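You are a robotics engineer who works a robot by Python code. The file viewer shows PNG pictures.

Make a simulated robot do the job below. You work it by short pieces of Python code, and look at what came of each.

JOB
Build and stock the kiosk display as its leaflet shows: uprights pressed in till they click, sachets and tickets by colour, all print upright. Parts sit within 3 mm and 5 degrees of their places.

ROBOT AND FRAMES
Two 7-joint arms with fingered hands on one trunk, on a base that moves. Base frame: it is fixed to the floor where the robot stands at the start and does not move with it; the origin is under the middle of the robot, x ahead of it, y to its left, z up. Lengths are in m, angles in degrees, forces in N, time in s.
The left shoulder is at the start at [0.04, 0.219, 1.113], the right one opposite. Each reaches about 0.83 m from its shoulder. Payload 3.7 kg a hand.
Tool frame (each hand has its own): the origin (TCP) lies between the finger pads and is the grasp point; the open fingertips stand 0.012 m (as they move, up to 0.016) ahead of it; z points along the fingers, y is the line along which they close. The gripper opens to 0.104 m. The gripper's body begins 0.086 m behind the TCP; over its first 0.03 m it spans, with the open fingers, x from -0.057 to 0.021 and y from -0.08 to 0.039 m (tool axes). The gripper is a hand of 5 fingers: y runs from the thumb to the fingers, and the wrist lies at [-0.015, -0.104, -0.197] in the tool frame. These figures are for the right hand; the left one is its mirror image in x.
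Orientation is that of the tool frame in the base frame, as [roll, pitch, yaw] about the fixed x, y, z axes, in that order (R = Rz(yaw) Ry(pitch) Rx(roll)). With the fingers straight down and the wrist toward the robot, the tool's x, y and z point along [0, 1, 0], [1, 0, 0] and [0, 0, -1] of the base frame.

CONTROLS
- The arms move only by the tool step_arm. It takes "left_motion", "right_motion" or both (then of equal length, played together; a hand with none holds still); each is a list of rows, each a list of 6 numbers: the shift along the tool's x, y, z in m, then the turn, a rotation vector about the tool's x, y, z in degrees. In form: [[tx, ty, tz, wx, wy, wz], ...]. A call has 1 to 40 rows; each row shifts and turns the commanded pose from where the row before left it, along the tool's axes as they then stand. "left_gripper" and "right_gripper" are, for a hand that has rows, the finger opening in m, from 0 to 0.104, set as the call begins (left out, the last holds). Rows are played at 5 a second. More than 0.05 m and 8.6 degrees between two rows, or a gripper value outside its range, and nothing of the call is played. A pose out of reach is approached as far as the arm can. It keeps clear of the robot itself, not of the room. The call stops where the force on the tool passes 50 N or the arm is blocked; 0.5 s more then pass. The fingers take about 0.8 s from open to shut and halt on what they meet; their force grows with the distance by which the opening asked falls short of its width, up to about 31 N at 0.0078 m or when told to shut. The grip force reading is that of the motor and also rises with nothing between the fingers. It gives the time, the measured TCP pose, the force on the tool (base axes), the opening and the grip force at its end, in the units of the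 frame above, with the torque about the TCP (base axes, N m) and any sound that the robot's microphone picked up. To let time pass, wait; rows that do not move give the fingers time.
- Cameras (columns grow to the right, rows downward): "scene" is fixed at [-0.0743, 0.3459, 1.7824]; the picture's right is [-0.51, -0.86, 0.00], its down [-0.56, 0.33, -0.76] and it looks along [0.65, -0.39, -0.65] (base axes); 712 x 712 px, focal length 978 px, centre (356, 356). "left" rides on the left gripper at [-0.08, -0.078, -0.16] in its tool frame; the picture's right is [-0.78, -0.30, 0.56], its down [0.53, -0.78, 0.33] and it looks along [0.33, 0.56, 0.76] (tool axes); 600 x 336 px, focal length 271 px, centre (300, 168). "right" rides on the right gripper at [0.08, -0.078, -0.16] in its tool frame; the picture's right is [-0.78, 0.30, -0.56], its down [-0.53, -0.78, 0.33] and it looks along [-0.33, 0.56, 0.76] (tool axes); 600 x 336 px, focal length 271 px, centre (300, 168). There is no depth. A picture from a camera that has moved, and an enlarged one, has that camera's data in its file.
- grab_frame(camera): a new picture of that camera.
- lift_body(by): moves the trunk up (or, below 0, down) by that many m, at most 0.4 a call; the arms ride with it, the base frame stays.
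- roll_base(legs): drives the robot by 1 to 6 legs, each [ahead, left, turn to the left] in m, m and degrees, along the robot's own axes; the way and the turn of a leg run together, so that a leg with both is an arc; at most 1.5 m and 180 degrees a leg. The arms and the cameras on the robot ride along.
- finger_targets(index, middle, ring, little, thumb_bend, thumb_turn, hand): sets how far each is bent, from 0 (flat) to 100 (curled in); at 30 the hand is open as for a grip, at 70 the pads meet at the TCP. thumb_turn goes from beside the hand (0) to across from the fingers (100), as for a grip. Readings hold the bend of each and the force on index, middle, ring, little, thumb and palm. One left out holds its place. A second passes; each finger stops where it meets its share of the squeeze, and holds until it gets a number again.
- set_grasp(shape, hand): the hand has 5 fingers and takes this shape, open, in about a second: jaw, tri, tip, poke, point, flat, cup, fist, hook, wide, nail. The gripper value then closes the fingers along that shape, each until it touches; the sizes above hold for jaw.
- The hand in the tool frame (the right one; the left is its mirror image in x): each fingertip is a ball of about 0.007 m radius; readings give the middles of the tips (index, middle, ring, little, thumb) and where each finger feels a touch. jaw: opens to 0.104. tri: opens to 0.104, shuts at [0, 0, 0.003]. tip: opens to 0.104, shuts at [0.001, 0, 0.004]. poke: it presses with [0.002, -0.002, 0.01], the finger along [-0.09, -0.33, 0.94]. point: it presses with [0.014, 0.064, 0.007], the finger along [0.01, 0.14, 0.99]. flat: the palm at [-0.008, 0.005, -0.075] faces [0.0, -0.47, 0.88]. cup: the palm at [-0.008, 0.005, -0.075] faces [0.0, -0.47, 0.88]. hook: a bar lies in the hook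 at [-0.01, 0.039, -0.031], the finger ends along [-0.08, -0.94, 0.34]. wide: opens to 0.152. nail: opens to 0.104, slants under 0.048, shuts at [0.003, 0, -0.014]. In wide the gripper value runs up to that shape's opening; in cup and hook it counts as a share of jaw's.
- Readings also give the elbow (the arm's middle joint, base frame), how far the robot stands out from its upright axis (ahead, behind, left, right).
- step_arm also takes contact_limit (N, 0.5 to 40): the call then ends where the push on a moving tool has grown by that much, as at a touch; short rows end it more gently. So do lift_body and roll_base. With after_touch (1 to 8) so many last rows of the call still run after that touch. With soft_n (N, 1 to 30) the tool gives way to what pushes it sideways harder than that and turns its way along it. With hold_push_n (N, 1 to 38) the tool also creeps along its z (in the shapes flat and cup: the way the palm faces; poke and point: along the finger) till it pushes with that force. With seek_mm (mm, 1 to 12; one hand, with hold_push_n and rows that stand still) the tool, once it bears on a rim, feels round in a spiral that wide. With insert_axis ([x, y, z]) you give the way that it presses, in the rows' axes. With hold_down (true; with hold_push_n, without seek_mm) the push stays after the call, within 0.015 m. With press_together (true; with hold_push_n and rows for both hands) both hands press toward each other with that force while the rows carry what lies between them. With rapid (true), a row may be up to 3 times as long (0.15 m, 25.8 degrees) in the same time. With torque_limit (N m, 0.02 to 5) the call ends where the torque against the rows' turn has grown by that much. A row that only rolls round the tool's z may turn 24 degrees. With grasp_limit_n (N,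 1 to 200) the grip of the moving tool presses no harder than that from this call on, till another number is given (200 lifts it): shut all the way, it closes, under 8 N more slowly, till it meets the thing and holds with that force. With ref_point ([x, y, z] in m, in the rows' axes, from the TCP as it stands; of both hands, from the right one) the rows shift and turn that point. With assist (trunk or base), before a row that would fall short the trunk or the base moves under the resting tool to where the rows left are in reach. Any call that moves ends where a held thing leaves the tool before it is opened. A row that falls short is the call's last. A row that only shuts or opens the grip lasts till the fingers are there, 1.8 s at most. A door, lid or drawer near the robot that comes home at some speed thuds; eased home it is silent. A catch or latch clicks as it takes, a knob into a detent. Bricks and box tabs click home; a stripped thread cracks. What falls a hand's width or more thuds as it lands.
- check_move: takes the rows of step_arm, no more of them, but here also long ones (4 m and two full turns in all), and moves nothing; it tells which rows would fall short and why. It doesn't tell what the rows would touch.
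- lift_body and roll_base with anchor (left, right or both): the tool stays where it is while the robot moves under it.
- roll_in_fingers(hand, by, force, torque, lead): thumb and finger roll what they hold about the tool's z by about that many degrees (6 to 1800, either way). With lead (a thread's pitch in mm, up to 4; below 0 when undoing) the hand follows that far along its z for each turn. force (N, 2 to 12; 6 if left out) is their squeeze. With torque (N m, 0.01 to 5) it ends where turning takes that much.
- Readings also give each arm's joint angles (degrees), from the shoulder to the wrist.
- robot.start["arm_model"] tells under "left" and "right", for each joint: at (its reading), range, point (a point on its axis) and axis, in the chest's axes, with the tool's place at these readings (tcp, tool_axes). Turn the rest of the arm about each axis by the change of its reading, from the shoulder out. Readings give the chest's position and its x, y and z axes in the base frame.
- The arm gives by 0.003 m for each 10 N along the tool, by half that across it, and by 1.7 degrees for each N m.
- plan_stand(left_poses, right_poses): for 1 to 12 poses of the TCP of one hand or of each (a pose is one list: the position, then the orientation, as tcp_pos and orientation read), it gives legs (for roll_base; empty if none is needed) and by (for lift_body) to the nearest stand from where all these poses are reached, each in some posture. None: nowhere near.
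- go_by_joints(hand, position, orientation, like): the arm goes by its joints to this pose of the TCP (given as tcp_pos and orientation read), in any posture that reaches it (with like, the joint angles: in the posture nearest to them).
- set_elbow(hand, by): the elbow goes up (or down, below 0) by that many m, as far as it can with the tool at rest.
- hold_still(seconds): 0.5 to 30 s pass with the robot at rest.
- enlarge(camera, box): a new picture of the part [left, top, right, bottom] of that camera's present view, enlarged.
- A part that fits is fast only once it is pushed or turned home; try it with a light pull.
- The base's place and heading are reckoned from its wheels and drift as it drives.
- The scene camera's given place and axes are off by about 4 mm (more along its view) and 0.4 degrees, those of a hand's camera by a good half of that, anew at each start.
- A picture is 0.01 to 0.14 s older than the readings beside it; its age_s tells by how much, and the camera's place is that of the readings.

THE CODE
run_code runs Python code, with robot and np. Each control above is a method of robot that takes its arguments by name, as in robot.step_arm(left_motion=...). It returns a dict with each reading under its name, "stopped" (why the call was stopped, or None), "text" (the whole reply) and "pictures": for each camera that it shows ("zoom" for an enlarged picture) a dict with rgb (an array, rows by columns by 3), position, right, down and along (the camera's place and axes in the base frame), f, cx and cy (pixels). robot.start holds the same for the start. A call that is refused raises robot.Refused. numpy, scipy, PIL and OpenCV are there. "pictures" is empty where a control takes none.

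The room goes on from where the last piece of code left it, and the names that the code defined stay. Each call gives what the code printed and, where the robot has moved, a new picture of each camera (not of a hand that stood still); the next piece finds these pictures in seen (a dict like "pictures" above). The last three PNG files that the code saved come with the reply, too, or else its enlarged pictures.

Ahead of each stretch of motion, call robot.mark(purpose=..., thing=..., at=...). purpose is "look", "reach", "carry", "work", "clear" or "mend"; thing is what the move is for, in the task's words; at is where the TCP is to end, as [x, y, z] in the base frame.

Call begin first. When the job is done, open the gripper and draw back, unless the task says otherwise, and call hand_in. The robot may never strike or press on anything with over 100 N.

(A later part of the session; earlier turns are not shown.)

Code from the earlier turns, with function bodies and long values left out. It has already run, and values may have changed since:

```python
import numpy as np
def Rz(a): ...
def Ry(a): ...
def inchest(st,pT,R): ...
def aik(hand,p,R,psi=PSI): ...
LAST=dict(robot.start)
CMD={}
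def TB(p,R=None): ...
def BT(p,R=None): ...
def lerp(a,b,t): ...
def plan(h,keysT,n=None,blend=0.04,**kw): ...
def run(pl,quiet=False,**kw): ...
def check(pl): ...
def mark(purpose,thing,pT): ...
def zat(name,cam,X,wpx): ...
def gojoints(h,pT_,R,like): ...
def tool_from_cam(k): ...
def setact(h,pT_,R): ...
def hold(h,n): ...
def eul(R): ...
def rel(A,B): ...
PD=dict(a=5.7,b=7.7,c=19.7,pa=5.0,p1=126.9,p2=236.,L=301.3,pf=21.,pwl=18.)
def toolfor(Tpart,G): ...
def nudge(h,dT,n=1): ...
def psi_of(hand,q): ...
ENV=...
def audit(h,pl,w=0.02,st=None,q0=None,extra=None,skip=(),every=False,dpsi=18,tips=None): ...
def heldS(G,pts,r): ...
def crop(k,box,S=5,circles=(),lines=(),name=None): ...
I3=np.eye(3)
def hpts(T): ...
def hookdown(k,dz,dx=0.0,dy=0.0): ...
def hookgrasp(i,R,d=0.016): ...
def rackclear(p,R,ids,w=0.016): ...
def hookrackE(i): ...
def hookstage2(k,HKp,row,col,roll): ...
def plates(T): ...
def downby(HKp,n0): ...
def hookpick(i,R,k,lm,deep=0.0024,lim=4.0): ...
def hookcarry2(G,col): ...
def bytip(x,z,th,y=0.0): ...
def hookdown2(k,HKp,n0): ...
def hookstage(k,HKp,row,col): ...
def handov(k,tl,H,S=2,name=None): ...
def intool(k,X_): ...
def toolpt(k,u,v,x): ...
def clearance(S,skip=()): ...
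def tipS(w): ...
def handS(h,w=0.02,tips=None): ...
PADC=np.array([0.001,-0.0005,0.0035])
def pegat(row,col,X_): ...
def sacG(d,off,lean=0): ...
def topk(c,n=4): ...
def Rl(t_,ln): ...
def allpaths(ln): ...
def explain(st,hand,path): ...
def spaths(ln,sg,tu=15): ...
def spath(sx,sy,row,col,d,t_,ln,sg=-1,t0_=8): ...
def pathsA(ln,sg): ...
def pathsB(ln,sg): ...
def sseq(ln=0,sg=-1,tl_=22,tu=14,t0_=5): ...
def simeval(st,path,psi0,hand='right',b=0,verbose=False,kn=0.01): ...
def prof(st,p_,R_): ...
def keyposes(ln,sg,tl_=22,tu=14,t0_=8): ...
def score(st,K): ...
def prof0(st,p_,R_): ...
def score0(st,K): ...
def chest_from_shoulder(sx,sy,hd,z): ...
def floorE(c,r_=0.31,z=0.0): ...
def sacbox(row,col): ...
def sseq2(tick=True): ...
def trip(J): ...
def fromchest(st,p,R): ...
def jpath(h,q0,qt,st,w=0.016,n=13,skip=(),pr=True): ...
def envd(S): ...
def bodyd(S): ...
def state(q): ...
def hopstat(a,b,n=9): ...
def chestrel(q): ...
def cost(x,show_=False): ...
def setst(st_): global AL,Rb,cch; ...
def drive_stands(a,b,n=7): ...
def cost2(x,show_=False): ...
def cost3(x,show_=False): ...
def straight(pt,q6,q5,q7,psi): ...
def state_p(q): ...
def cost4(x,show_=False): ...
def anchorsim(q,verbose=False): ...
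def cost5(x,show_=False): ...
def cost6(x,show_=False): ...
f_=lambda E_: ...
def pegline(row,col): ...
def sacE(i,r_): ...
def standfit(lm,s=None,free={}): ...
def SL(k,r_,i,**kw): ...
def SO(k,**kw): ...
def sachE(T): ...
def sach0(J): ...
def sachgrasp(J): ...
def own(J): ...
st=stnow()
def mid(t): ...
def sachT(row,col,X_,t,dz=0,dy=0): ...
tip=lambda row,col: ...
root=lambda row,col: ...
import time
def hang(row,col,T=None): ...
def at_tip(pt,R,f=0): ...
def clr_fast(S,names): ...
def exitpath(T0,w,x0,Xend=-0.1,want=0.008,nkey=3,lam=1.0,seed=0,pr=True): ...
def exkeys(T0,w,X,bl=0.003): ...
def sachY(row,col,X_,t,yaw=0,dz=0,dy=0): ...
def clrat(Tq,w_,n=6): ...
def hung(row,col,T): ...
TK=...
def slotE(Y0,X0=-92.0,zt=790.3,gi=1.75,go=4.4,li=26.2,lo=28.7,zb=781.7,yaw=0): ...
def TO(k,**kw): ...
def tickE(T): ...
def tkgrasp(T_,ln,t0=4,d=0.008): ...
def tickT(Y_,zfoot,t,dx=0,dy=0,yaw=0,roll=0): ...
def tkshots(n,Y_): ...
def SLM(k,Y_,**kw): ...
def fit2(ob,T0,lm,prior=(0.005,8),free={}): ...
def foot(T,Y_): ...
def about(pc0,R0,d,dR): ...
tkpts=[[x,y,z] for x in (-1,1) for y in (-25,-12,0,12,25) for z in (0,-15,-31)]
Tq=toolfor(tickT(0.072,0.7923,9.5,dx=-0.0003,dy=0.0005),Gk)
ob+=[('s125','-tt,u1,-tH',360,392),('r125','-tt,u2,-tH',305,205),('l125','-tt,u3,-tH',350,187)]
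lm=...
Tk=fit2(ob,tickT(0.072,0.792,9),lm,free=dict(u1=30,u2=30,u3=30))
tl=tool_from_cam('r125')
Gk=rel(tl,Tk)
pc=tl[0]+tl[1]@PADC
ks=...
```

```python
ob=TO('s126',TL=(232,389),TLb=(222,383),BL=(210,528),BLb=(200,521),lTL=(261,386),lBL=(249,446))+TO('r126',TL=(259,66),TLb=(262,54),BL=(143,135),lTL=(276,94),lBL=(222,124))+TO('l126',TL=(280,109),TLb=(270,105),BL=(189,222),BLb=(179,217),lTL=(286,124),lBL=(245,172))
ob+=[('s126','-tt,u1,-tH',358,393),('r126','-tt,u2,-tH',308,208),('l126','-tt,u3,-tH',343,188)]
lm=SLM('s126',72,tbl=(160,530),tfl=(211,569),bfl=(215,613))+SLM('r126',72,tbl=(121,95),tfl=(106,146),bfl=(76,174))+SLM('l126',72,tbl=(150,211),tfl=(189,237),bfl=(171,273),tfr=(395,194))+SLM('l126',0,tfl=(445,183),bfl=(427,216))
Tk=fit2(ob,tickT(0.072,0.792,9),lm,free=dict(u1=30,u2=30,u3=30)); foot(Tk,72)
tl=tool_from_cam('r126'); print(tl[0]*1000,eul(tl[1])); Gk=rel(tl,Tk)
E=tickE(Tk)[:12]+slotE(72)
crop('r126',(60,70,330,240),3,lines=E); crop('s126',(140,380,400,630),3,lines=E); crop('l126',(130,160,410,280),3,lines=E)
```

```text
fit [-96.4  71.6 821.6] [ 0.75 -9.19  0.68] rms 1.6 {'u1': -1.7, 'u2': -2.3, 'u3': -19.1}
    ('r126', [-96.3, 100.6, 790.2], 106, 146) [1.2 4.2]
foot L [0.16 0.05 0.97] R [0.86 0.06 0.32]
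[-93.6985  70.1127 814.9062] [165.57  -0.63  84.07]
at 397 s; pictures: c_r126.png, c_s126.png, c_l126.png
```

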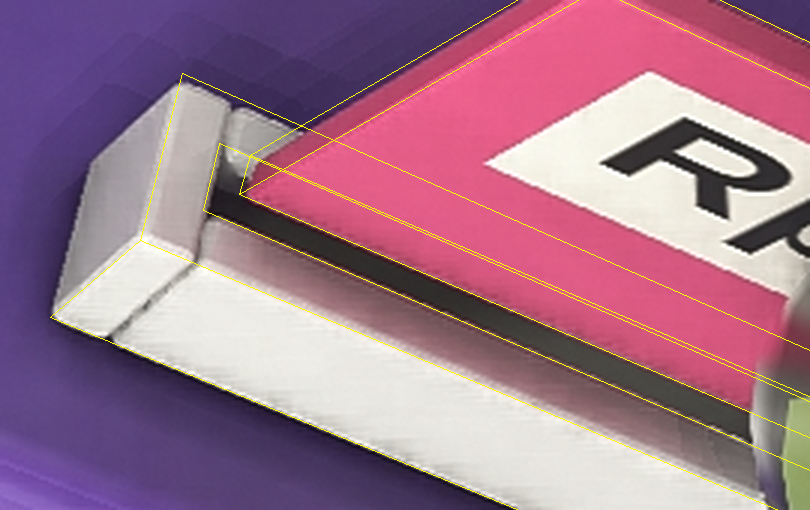

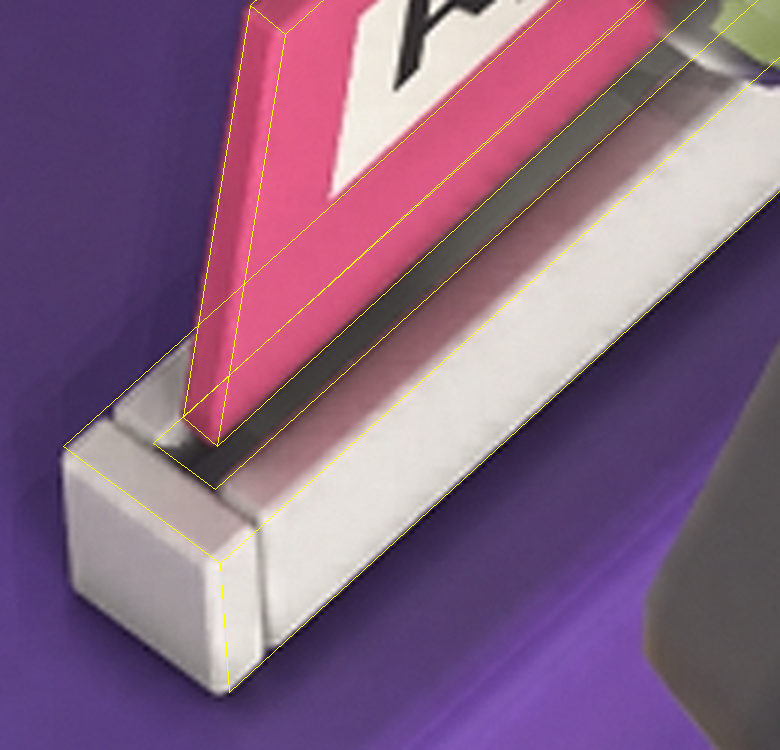

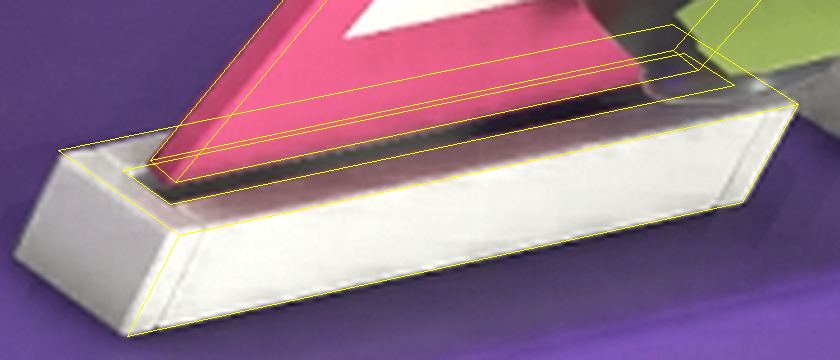

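```python
setact('right',*tl); pc=tl[0]+tl[1]@PADC
ks=[about(pc,tl[1],d,Rz(a)) for d,a in (([-0.6,0.2,0.8],-0.3),([-1.25,0.5,0.7],-0.6),([-1.3,0.5,-0.3],-0.6),([-1.1,0.5,-1.6],-0.6),([-0.7,0.5,-3.2],-0.6))]
mark('mend','pink ticket',ks[-1][0])
r=run({'right':[TB(*k) for k in ks]},contact_limit=3.5); tkshots(127,0.072)
```

```text
t 398.1 stopped: None
right T [-95.1  71.  812.6] err [-0.7  0.4  0.9] [ 0.04 -0.28 -0.01] F [-0.1 -0.4 -0.3] w 0.0001 g 4.1 ff [4.7, 0.0, 0.0, 0.0, 4.4, 0.0]
   q [5.5, 12.1, -23.4, 106.3, -27.0, -73.6, 54.1] elbow [-0.449 -0.137  0.916]
right_touch [[0.0003, -0.0009, 0.0046], None, None, None, [0.0013, -0.0033, 0.0035]]
at 398 s; pictures: scene, right, 1108_zoom.png, 1110_zoom.png, 1112_zoom.png
```

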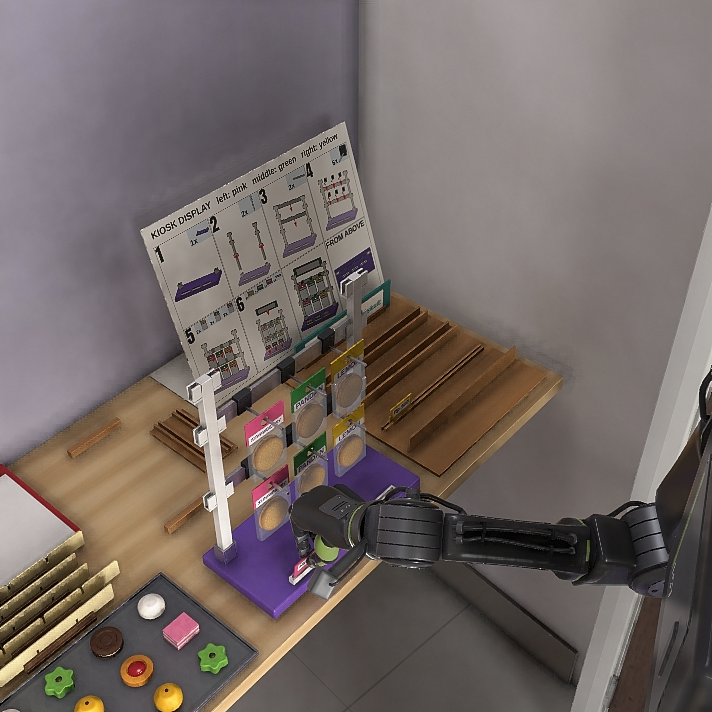

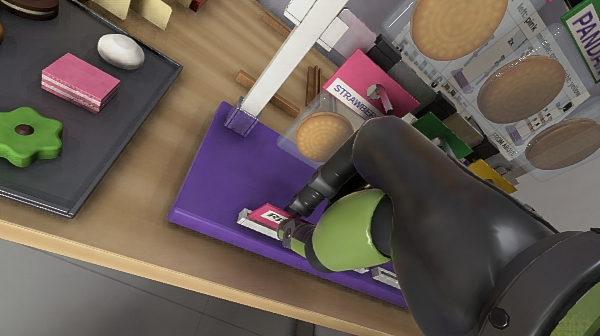

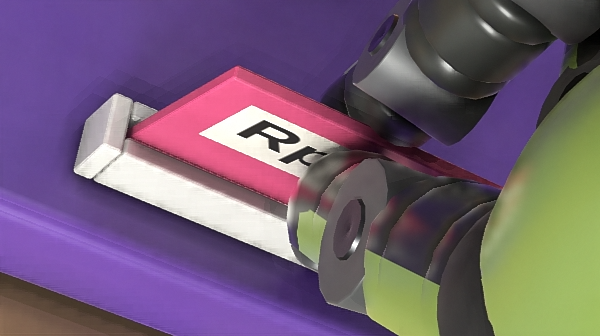

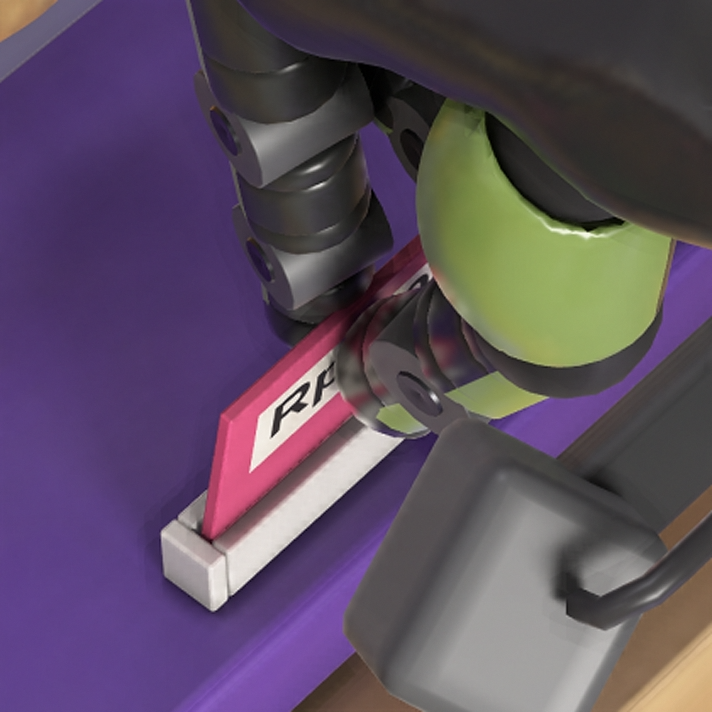

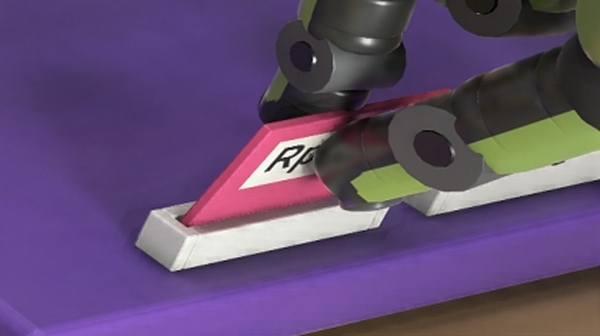

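```python
p1,R1=BT(*CMD['right']); pc=p1+R1@PADC
ks=[about(pc,R1,[0.9,0,-1.8],I3),about(pc,R1,[2.0,0,-3.6],Ry(0.4)),about(pc,R1,[3.0,0,-4.8],Ry(0.8)),about(pc,R1,[3.7,0,-5.5],Ry(1.0))]
print(clrat(ks[-1],0.012))
mark('carry','pink ticket',ks[-1][0])
r=run({'right':[TB(*k) for k in ks]},contact_limit=3.5); tkshots(128,0.072)
```

```text
{'sl1': 4, 'pg0+1': 6, 'base': 10, 'sb0+1': 17, 'pg0+0': 21, 'table': 27}
t 399.2 stopped: None
right T [-91.8  71.3 806.1] err [-1.2  0.7 -0.1] [-0.06 -0.36 -0.4 ] F [-0.4 -0.7  2.3] w 0.0001 g 4.2 ff [4.7, 0.0, 0.1, 0.0, 5.7, 0.0]
   q [6.3, 11.6, -23.1, 104.5, -26.5, -73.6, 54.0] elbow [-0.442 -0.131  0.914]
right_touch [[0.0006, -0.0003, -0.0001], None, None, None, [0.0012, -0.0026, 0.0045]]
at 399 s; pictures: scene, right, 1116_zoom.png, 1118_zoom.png, 1120_zoom.png
```

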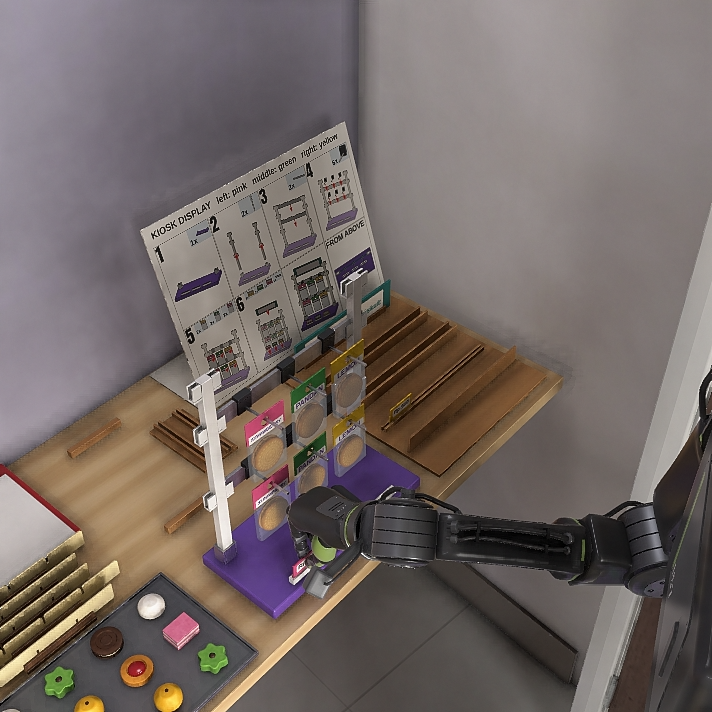

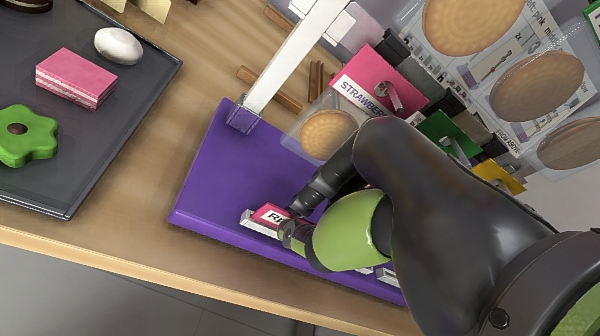

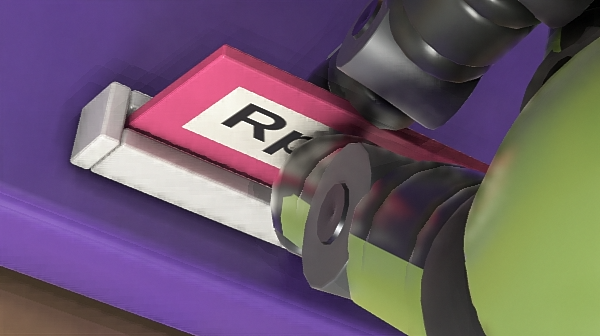

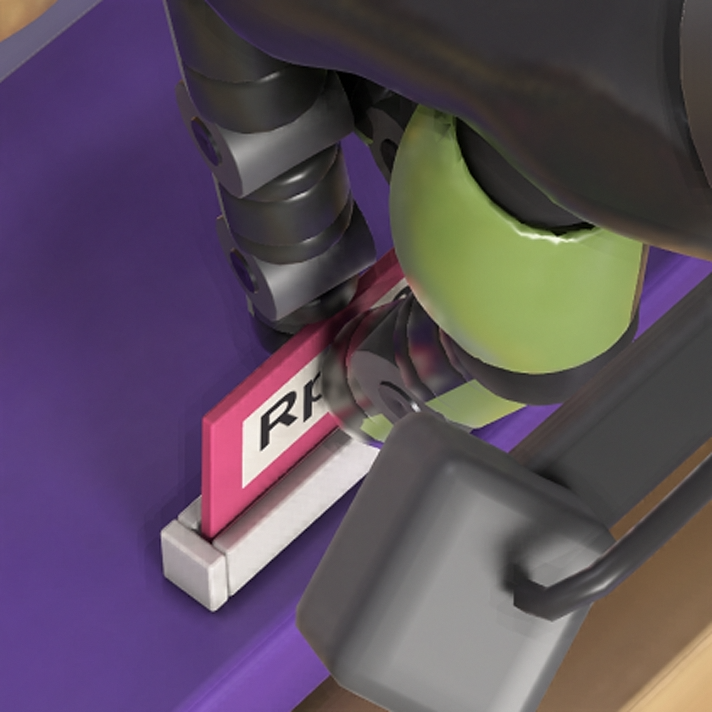

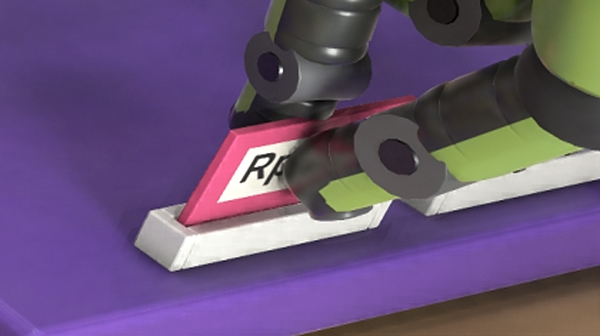

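```python
PD.update(u1=-22.,u2=-22.,u3=-22.,u4=-18.)
ob=TO('s128',TL=(212,424),TLb=(202,418),lTL=(242,421),lBL=(242,489))+TO('r128',TL=(221,57),TLb=(225,45),lTL=(239,87),lBL=(182,127))+TO('l128',TL=(240,133),TLb=(231,130),lTL=(249,147),lBL=(217,203))
ob+=[('s128','-tt,tw,u1',212,535),('r128','-tt,tw,u2',129,124),('l128','-tt,tw,u3',187,225),('l128','-tt,u4,0',408,101)]
lm=SLM('s128',72,tbl=(160,530),tfl=(211,569),bfl=(215,613))+SLM('r128',72,tbl=(114,80),tfl=(100,131),bfl=(69,160))+SLM('l128',72,tbl=(150,211),tfl=(189,237),bfl=(171,273))+SLM('l128',0,bfl=(427,216))
Tk=fit2(ob,tickT(0.072,0.782,0),lm,free=dict(u1=30,u2=30,u3=30,u4=30)); foot(Tk,72)
tl=tool_from_cam('r128'); print(tl[0]*1000,eul(tl[1]))
```

```text
fit [-93.3  72.5 813.3] [ 0.37 -2.47  0.78] rms 1.5 {'u1': -22.3, 'u2': -22.4, 'u3': -23.0, 'u4': -22.0}
    ('r128', [-96.3, 100.6, 790.2], 100, 131) [1.3 5.1]
foot L [-0.27  0.66 -7.83] R [ 0.42  0.67 -8.15]
[-91.6328  70.8567 806.6245] [166.4   -0.26  83.11]
at 399 s; pictures: none, as the robot has not moved
```

```python
setact('right',*tl)
r=run({'right':nudge('right',[0.0008,0,0.0002],1)},quiet=True)
mark('clear','pink ticket',tl[0]+[-0.02,-0.02,0.03])
r=run({'right':hold('right',3)},right_gripper=0.012); time.sleep(0.6); tkshots(129,0.072)
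```

```text
t 401.1 stopped: None
right T [-89.8  70.3 808. ] err [ 1.  -0.5  1.2] [ 0.21 -0.23 -0.24] F [-0.3  0.2  0.2] w 0.0133 g 0.0 ff [0.0, 0.1, 0.1, 0.1, 0.1, 0.1]
   q [6.3, 11.8, -22.9, 104.6, -26.3, -73.5, 53.9] elbow [-0.444 -0.134  0.916]
at 401 s; pictures: scene, right, 1125_zoom.png, 1127_zoom.png, 1129_zoom.png
```

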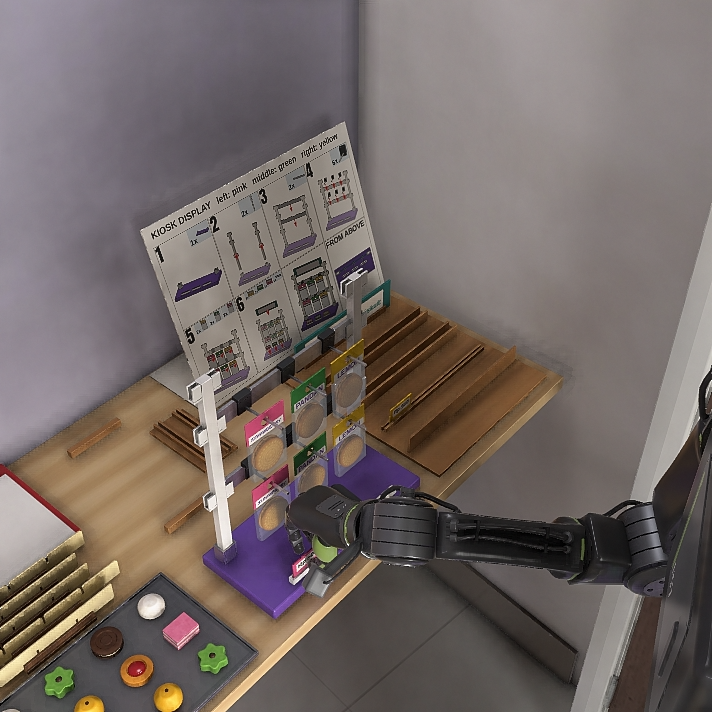

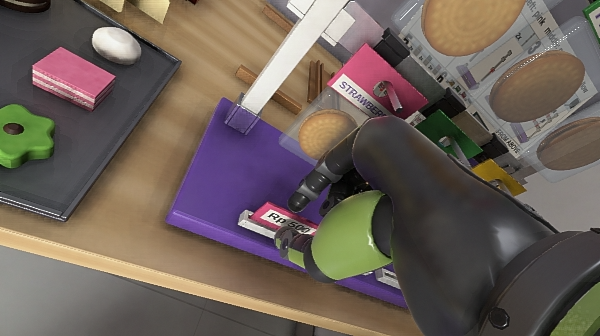

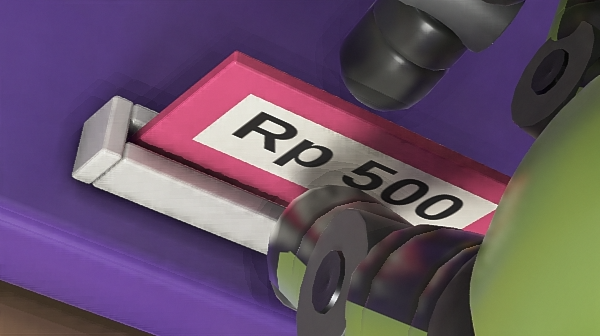

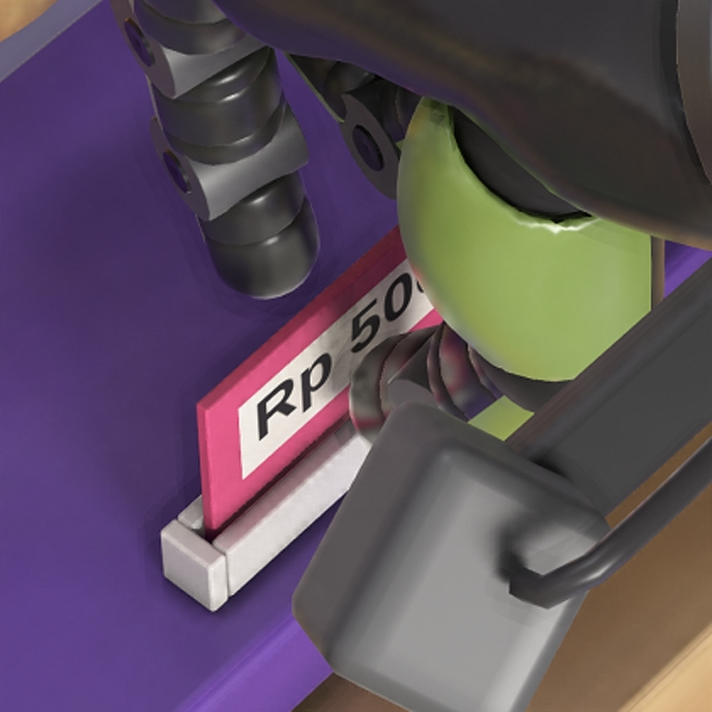

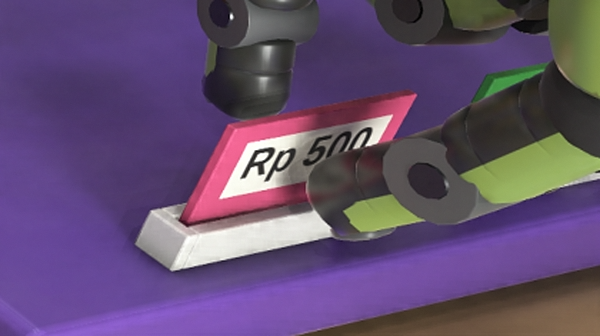

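```python
ob=TO('s129',TL=(207,410),TLb=(197,404),lTL=(237,408),lBL=(241,480))+TO('r129',TL=(234,61),TLb=(238,50),lTL=(250,94),lBL=(192,137),lTR=(499,206))+TO('l129',TL=(237,127),TLb=(228,124),lTL=(247,142),lBL=(219,199),TR=(417,94),lTR=(393,114))
ob+=[('s129','-tt,tw,u1',214,533),('r129','-tt,tw,u2',137,139),('l129','-tt,tw,u3',189,225)]
lm=SLM('s129',72,tbl=(160,530),tfl=(211,569),bfl=(215,613))+SLM('r129',72,tbl=(116,93),tfl=(101,147),bfl=(70,175))+SLM('l129',72,tbl=(150,211),tfl=(189,237),bfl=(171,273))
Tk=fit2(ob,tickT(0.072,0.782,0),lm,free=dict(u1=30,u2=30,u3=30)); foot(Tk,72); TK[1]['done']=Tk
tl=tool_from_cam('r129'); setact('right',*tl); FT=np.array(LAST['right_fingertips'])
print([Tk[1].T@(tl[0]+tl[1]@FT[i]-Tk[0])*1000 for i in (0,4)])
ENV['tkd1']=([-93,46.5,781],[-90.5,97.5,813.2])
T_=TK[0]; g,Rg=tkgrasp(T_,0,d=0.0075)
EX=exkeys(tl,0.0133,[[-1,0,7,2],[-1.5,-3,18,6],[-12,-12,23,8]])
A=(np.array([-0.122,0.035,0.84]),Rl(22,0))
pl=plan('right',EX+[A],slow_start=0.05,w=5)
qe=audit('right',pl,w=0.0133,dpsi=2,every=True)
for XM,YM in ((-0.125,-0.10),(-0.12,-0.13),(-0.115,-0.15)):
    for pm in (8,12):
        M=(np.array([XM,YM,0.845]),Rl(18,0)); qM=aik('right',*inchest(st,*M),np.radians([pm]))[0][0,0]; c1=jpath('right',qe,qM,st,pr=False)
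        B=(g+[-0.006,0.0,0.045],Rl(5,0)); qB=aik('right',*inchest(st,*B),np.radians([-2]))[0][0,0]
        print(XM,YM,pm,qM.astype(int),c1,jpath('right',qM,qB,st,pr=False))
for XB,YB in ((-0.1,-0.2),(-0.08,-0.22),(-0.06,-0.235)):
    B=(np.array([XB,YB,0.85]),Rl(14,0)); qB=aik('right',*inchest(st,*B),np.radians([3]))[0][0,0]; print(XB,YB,qB.astype(int),jpath('right',qe,qB,st,pr=False))
```

```text
fit [-91.9  71.5 813.6] [0.47 0.41 0.16] rms 1.4 {'u1': -23.6, 'u2': -23.1, 'u3': -23.7}
foot L [-0.16 -0.21 -7.53] R [-0.03 -0.21 -7.94]
[array([15.0135, -3.6614, -7.4904]), array([-12.1354,   0.0642, -13.7501])]
0 [-0.091  0.07   0.81 ] [  5  12 -23 105 -26 -73  54] 21 35
1 [-0.092  0.067  0.821] [  4  12 -23 107 -30 -71  56] 21 36
2 [-0.106  0.054  0.829] [  0  15 -23 112 -32 -69  57] 23 32
3 [-0.118  0.04   0.837] [ -3  19 -23 117 -28 -68  55] 27 27
4 [-0.122  0.035  0.84 ] [ -4  21 -22 118 -27 -67  54] 28 25
audit: joint margin (25, 4) end q [ -4  21 -22 118 -27 -67  54] psi 28 {'hand/tkd1': (2, 0), 'hand/pg0+1': (7, 0), 'hand/sl1': (7, 0), 'hand/base': (14, 0), 'hand/sb0+1': (18, 0), 'hand/pg0+0': (21, 0)}
-0.125 -0.1 8 [-16   7  15 124   0 -56  12] (24, 'tkd2') (15, 'bar')
-0.125 -0.1 12 [-17  10  13 124   0 -56  17] (23, 'tkd2') (17, 'bar')
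-0.12 -0.13 8 [-16   7  21 123   7 -55   6] (20, 'pg0-1') (17, 'bar')
-0.12 -0.13 12 [-17  10  19 123   6 -54  11] (19, 'tkd2') (18, 'bar')
-0.115 -0.15 8 [-15   8  25 121  12 -55   2] (14, 'pg0-1') (18, 'bar')
-0.115 -0.15 12 [-17  11  23 121  11 -54   7] (17, 'pg0-1') (19, 'bar')
-0.1 -0.2 [ -8   9  35 116  21 -63  -9] (-4, 'pg0-1')
-0.08 -0.22 [ -5  12  37 111  23 -63 -11] (-6, 'pg0-1')
-0.06 -0.235 [ -2  14  37 106  25 -62 -12] (-10, 'sb0-1')
at 401 s; pictures: none, as the robot has not moved
```

```python
A=(np.array([-0.122,0.035,0.843]),Rl(22,0))
pl=plan('right',EX+[A],slow_start=0.06,w=5)
qe=audit('right',pl,w=0.0133,dpsi=2)
M=(np.array([-0.122,-0.115,0.853]),Rl(19,0)); qM=aik('right',*inchest(st,*M),np.radians([14]))[0][0,0]
B=(g+[-0.008,0.0,0.05],Rl(5,0)); qB=aik('right',*inchest(st,*B),np.radians([0]))[0][0,0]
print(qM.astype(int),jpath('right',qe,qM,st,pr=False),jpath('right',qM,qB,st,pr=False))
if check({'right':pl}):
    mark('clear','pink ticket',A[0])
    r=run({'right':pl}); q0=np.array(LAST['right_joint angles']); wc=jpath('right',q0,qM,st,pr=False); print(wc)
    if wc[0]>=17:
        mark('reach','yellow ticket',g)
        gojoints('right',*M,qM); q0=np.array(LAST['right_joint angles']); wc=jpath('right',q0,qB,st,pr=False); print(wc)
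        if wc[0]>=17:
            gojoints('right',*B,qB); print(psi_of('right',LAST['right_joint angles']))
            zat('r130','right',T_['T'][0]+[0,0,-0.008],110); zat('s130','scene',T_['T'][0],90);  zat('s130b','scene',[-0.092,0.036,0.80],100)
```

```text
audit: joint margin (25, 5) end q [ -4  21 -22 119 -27 -67  54] psi 28 {'hand/tkd1': (2, 0), 'hand/sl1': (6, 0), 'hand/pg0+1': (7, 0), 'hand/base': (13, 0), 'hand/sb0+1': (17, 0), 'hand/pg0+0': (21, 0)}
[-18  12  16 125   2 -55  16] (25, 'pg0-1') (24, 'bar')
{'right': 6} every row is in reach
t 402.8 stopped: None
right T [-122.1   37.8  843.6] err [-0.1  2.8  0.6] [0.3  0.   0.26] F [-1.3  0.3  0.3] w 0.0132 g 0.0 ff [0.1, 0.0, 0.1, 0.1, 0.0, 0.1]
   q [-4.3, 20.6, -22.4, 119.5, -27.6, -67.7, 53.4] elbow [-0.479 -0.199  0.925]
(26, 'pg0-1')
t 404.5 stopped: None
right T [-120.6 -115.4  853.2] err [ 1.4 -0.4  0.2] [-0.2  -0.1  -0.04] F [ 1.1 -0.3 -0.2] w 0.0132 g 0.1 ff [0.0, 0.0, 0.1, 0.0, 0.0, 0.0]
   q [-18.2, 12.2, 16.5, 125.5, 3.3, -55.5, 16.0] elbow [-0.558 -0.195  0.926]
(25, 'bar')
t 406.8 stopped: None
right T [  -7.8 -232.5  843.9] err [-0.8 -0.5 -0.6] [ 0.    0.3  -0.04] F [0.1 0.4 0.3] w 0.0132 g 0.0 ff [0.1, 0.0, 0.0, 0.1, 0.1, 0.1]
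   q [11.0, 21.0, 32.3, 92.0, 20.2, -71.2, -10.9] elbow [-0.4   -0.191  0.941]
1.1470644918833495
at 407 s; pictures: scene, right, 1136_zoom.png, 1138_zoom.png, 1140_zoom.png
```

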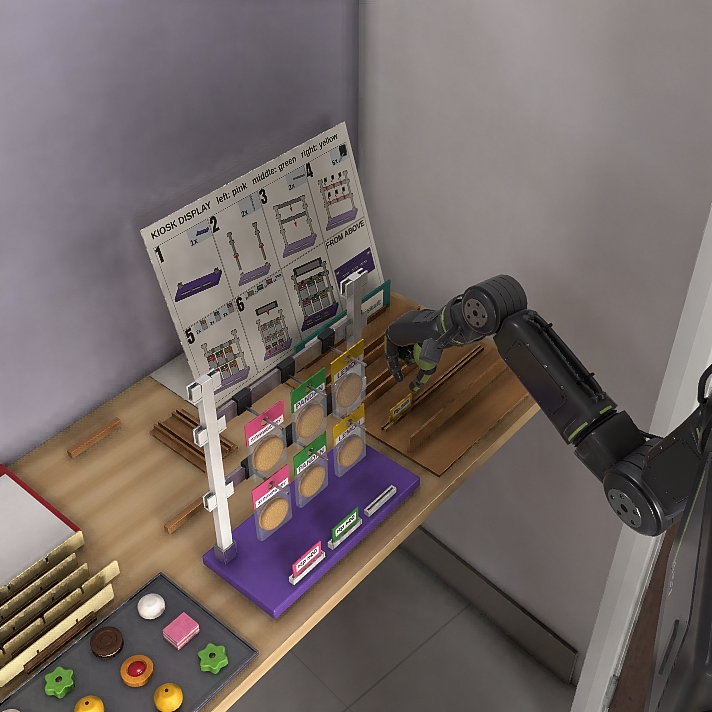

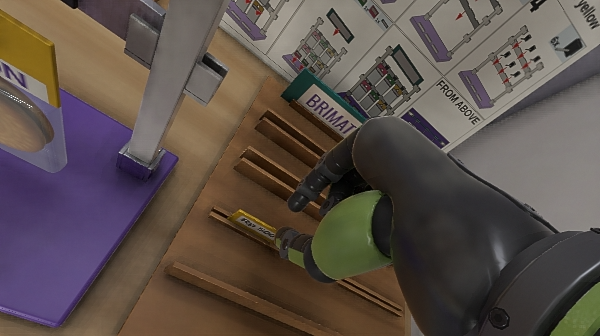

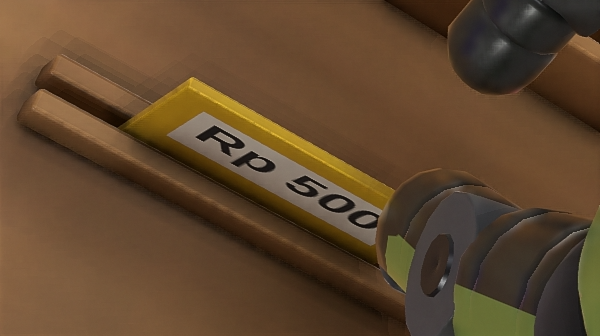

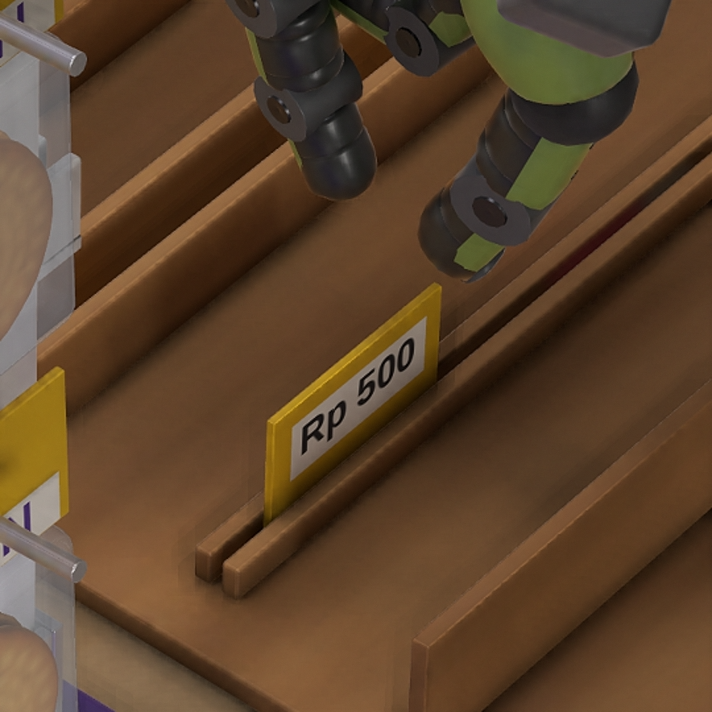

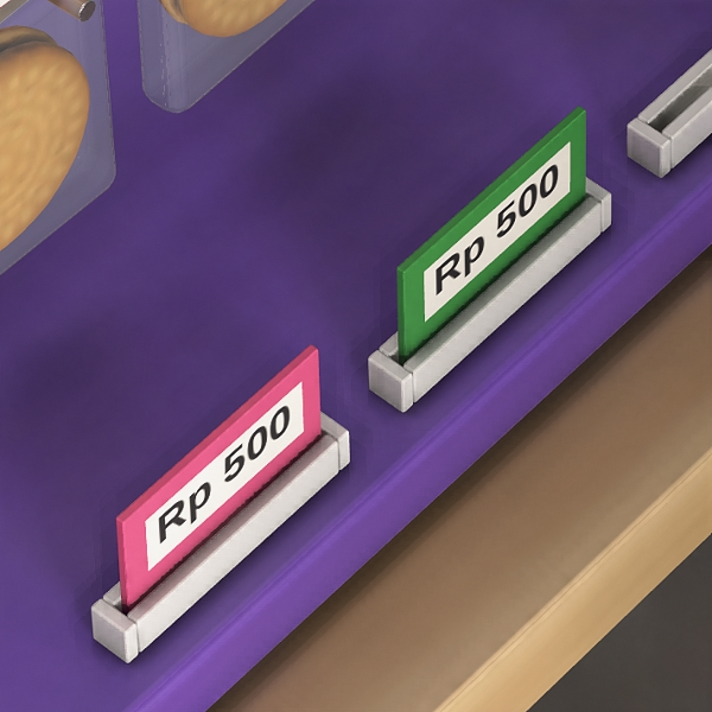

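```python
ob=TO('r130',TL=(187,88),TLb=(191,77),lTL=(203,111),lBL=(166,135))+TO('s130',TL=(274,421),TR=(441,287),lTL=(292,425),lBL=(290,480),lTR=(427,318),lBR=(424,371))
Tk=fit2(ob,T_['T'],(),prior=(0.002,1.5))
tl=tool_from_cam('r130'); setact('right',*tl); print(tl[0]*1000)
g1=Tk[0]+[0.0,0,-0.007]-Rg@np.array([0.001,-0.0012,0.0035]); print(g1*1000)
pl=plan('right',[(g1+[0,0,0.024],Rg,0.01),(g1,Rg)],slow_end=0.04); print(len(pl)); audit('right',pl,w=0.0132,dpsi=3)
mark('reach','yellow ticket',g1)
r=run({'right':pl},quiet=True)
r=run({'right':hold('right',5)},right_gripper=0.0,grasp_limit_n=4)
zat('r131','right',Tk[0]+[0,0.005,-0.01],110); zat('s131','scene',Tk[0],90)
```

```text
fit [   1.  -231.4  798.1] [ 0.93  1.24 -0.17] rms 0.8 {}
[  -7.0831 -233.3004  844.3415]
[   1.9387 -232.4257  794.6685]
4
audit: joint margin (43, 2) end q [ 11  20  30  81  20 -62 -13] psi 1 {'hand/tk0': (1, 2), 'hand/tkrail': (5, 3), 'hand/rack': (12, 3), 'hand/table': (18, 3), 'hand/slot1': (21, 3), 'hand/bar': (22, 3)}
t 409.9 stopped: None
right T [   2.2 -232.1  795.5] err [0.3 0.4 0.8] [-0.3  -0.3  -0.24] F [-0.4 -0.8 -0.1] w 0.0 g 3.8 ff [5.0, 0.0, 0.0, 0.1, 4.9, 0.0]
   q [11.3, 19.9, 30.8, 83.1, 19.5, -62.5, -12.9] elbow [-0.399 -0.183  0.941]
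right_touch [[0.0017, -0.001, 0.0041], None, None, None, [-0.0002, -0.003, 0.0028]]
at 410 s; pictures: scene, right, 1145_zoom.png, 1147_zoom.png
```

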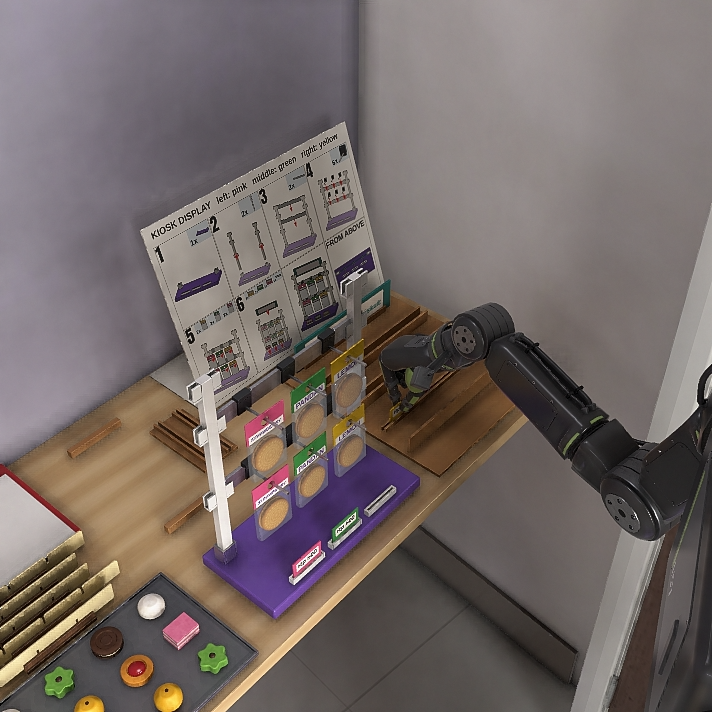

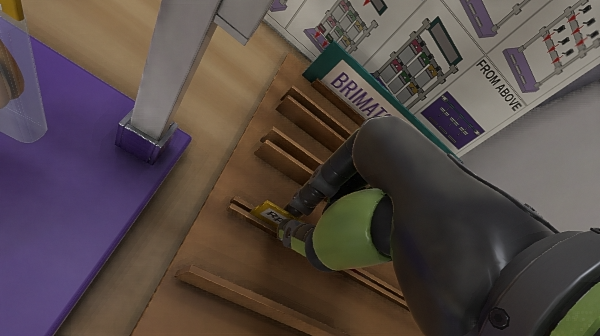

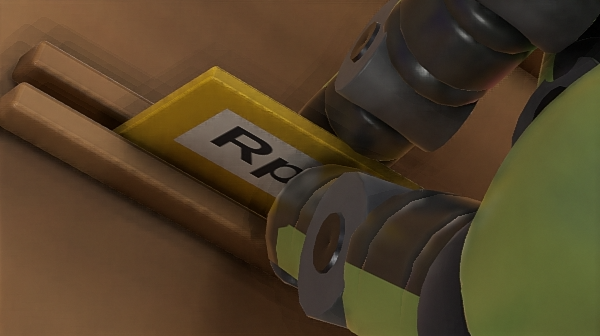

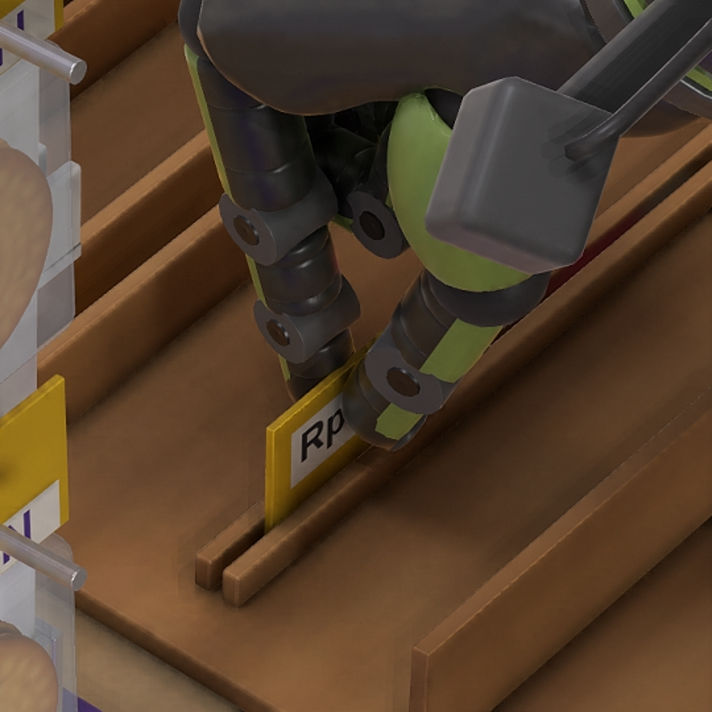

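```python
ob=TO('r131',TL=(211,78),TLb=(216,66),lTL=(227,109),lBL=(174,139))+TO('s131',TL=(274,430),lTL=(291,433),lBL=(290,488))
Tk=fit2(ob,Tk,(),prior=(0.002,3))
tl=tool_from_cam('r131'); padc=Tk[1].T@(tl[0]+tl[1]@PADC-Tk[0]); print(tl[0]*1000,'pad in ticket',padc*1000)
ENV.pop('tk0',None)
Rrel=(Rz(-6)@Rl(5.5,0)).T
Gn=(np.array([0.001,-0.002,0.0035])-Rrel@np.array([0,padc[1]-0.001,padc[2]-0.002]),Rrel); HSs=heldS(Gn,tkpts,0.0)
Tp=toolfor(tickT(-0.072,0.7945,9.5,dx=0.0005,dy=-0.001),Gn); print(Tp[0],eul(Tp[1]))
p0,R0=BT(*CMD['right']); Rm=Rz(-3)@Rl(16,0)
keys=[(p0+[0,0,0.05],R0,0.02),([-0.07,-0.19,0.85],lerp((p0,R0),(p0,Rm),0.7)[1],0.04),([-0.11,-0.11,0.838],Tp[1],0.03),Tp]
pl=plan('right',keys,slow_end=0.06,slow_start=0.04); print(len(pl))
audit('right',pl,w=0.002,extra=HSs,dpsi=3,skip=('tkrail','rack','table'))
if check({'right':pl}):
    mark('carry','yellow ticket',toolfor(tickT(-0.072,0.7817,5),Gn)[0])
    r=run({'right':pl}); print(psi_of('right',LAST['right_joint angles'])); tkshots(132,-0.072)
```

```text
fit [   1.1 -231.6  798. ] [ 0.36  1.21 -0.47] rms 0.3 {}
[   2.4776 -232.5622  793.9398] pad in ticket [ 1.3197 -0.0546 -7.6058]
[-0.0941 -0.0752  0.8195] [165.05  -0.99  84.08]
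12
audit: joint margin (15, 9) end q [ -4  -7  20 115  -8 -56   4] psi -13 {'held/sl0': (4, 11), 'hand/pg0-1': (7, 11), 'held/base': (13, 11), 'hand/sl0': (17, 11), 'held/sl2': (20, 11), 'held/tkd2': (22, 11)}
{'right': 12} every row is in reach
t 413.5 stopped: None
right T [-94.3 -75.2 818.7] err [-0.2 -0.  -0.8] [-0.29 -0.02  0.28] F [-0.   0.2 -0.1] w 0.0 g 3.7 ff [4.7, 0.1, 0.1, 0.0, 4.7, 0.0]
   q [-9.4, 11.7, 6.1, 115.9, -9.5, -60.0, 28.9] elbow [-0.517 -0.17   0.912]
right_touch [[0.0007, -0.0013, 0.0038], None, None, None, [0.0012, -0.003, 0.0044]]
12.04154799322861
at 414 s; pictures: scene, right, 1152_zoom.png, 1154_zoom.png, 1156_zoom.png
```

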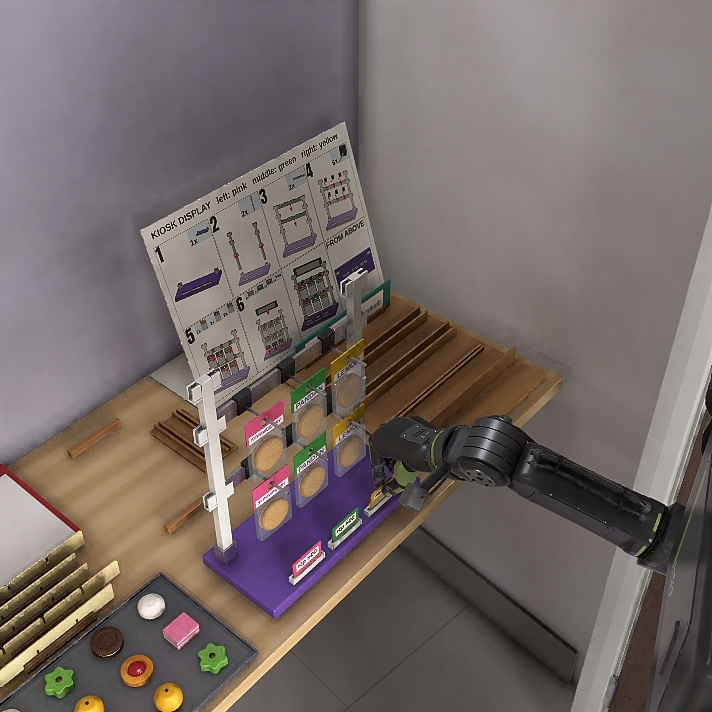

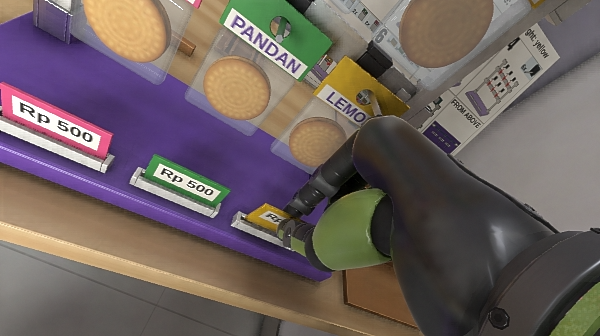

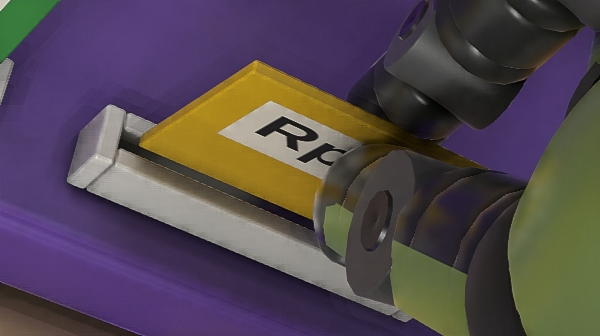

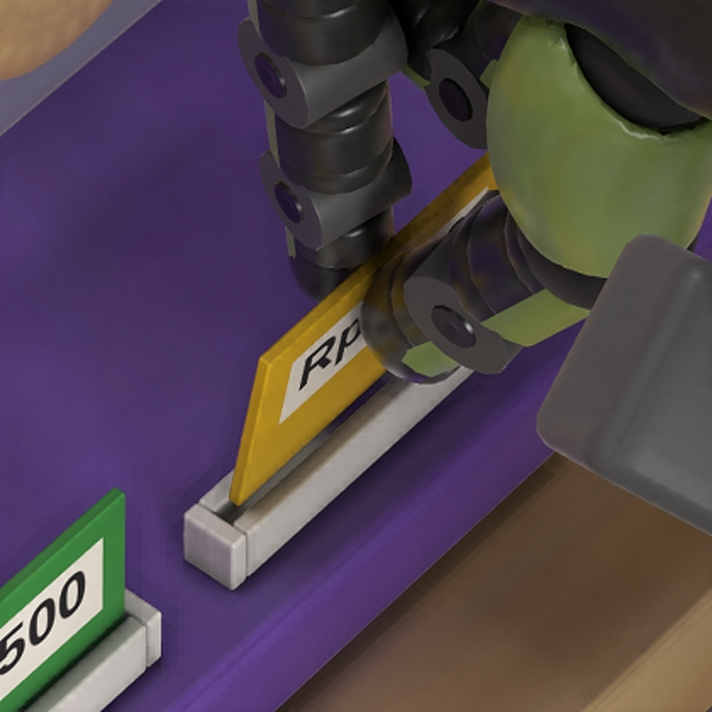

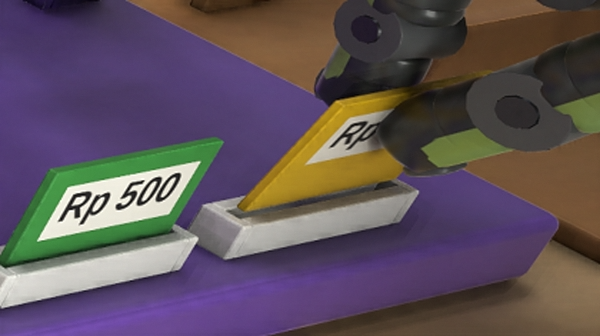

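```python
PD.update(u1=-2.,u2=-3.,u3=-20.)
ob=TO('s132',TL=(270,364),TLb=(260,358),BL=(239,507),BLb=(229,500),lTL=(294,362),lBL=(279,423))+TO('r132',TL=(252,72),TLb=(256,60),BL=(138,145),lTL=(271,101),lBL=(218,133))+TO('l132',TL=(345,103),TLb=(336,100),BL=(246,212),BLb=(237,208),lTL=(350,117),lBL=(306,164))
ob+=[('s132','-tt,u1,-tH',385,374),('r132','-tt,u2,-tH',311,220),('l132','-tt,u3,-tH',396,179)]
lm=SLM('s132',-72,tbl=(183,513),tfl=(231,547),bfl=(232,591))+SLM('s132',0,tfr=(161,613),bfr=(161,657))+SLM('r132',-72,tbl=(111,102),tfl=(98,154),bfl=(65,181))+SLM('l132',-72,tbl=(202,205),tfl=(240,227),bfl=(224,260),tfr=(420,191),bfr=(401,221))+SLM('l132',0,tfr=(198,238),bfr=(180,269))
Tk=fit2(ob,tickT(-0.072,0.794,9),lm,free=dict(u1=30,u2=30,u3=30)); foot(Tk,-72)
tl=tool_from_cam('r132'); print(tl[0]*1000,eul(tl[1])); Gk=rel(tl,Tk); print(Tk[1].T@(tl[0]+tl[1]@PADC-Tk[0])*1000)
E=tickE(Tk)[:12]+slotE(-72)
crop('r132',(50,80,320,250),3,lines=E); crop('s132',(160,360,420,610),3,lines=E); crop('l132',(180,150,440,270),3,lines=E)
```

```text
fit [-96.7 -73.2 822.3] [ 0.37 -8.49  0.51] rms 1.6 {'u1': -4.9, 'u2': -3.3, 'u3': -25.2}
    ('s132', [-96.3, -43.4, 790.2], 231, 547) [ 4.6 -1.1]
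    ('l132', [-96.3, -43.4, 790.2], 240, 227) [4.9 0.9]
foot L [-0.37 -0.97  1.51] R [ 0.12 -0.97  1.19]
[-94.5992 -74.9625 817.8186] [165.07  -0.74  84.41]
[ 1.403  -0.8305 -8.3073]
at 414 s; pictures: c_r132.png, c_s132.png, c_l132.png
```

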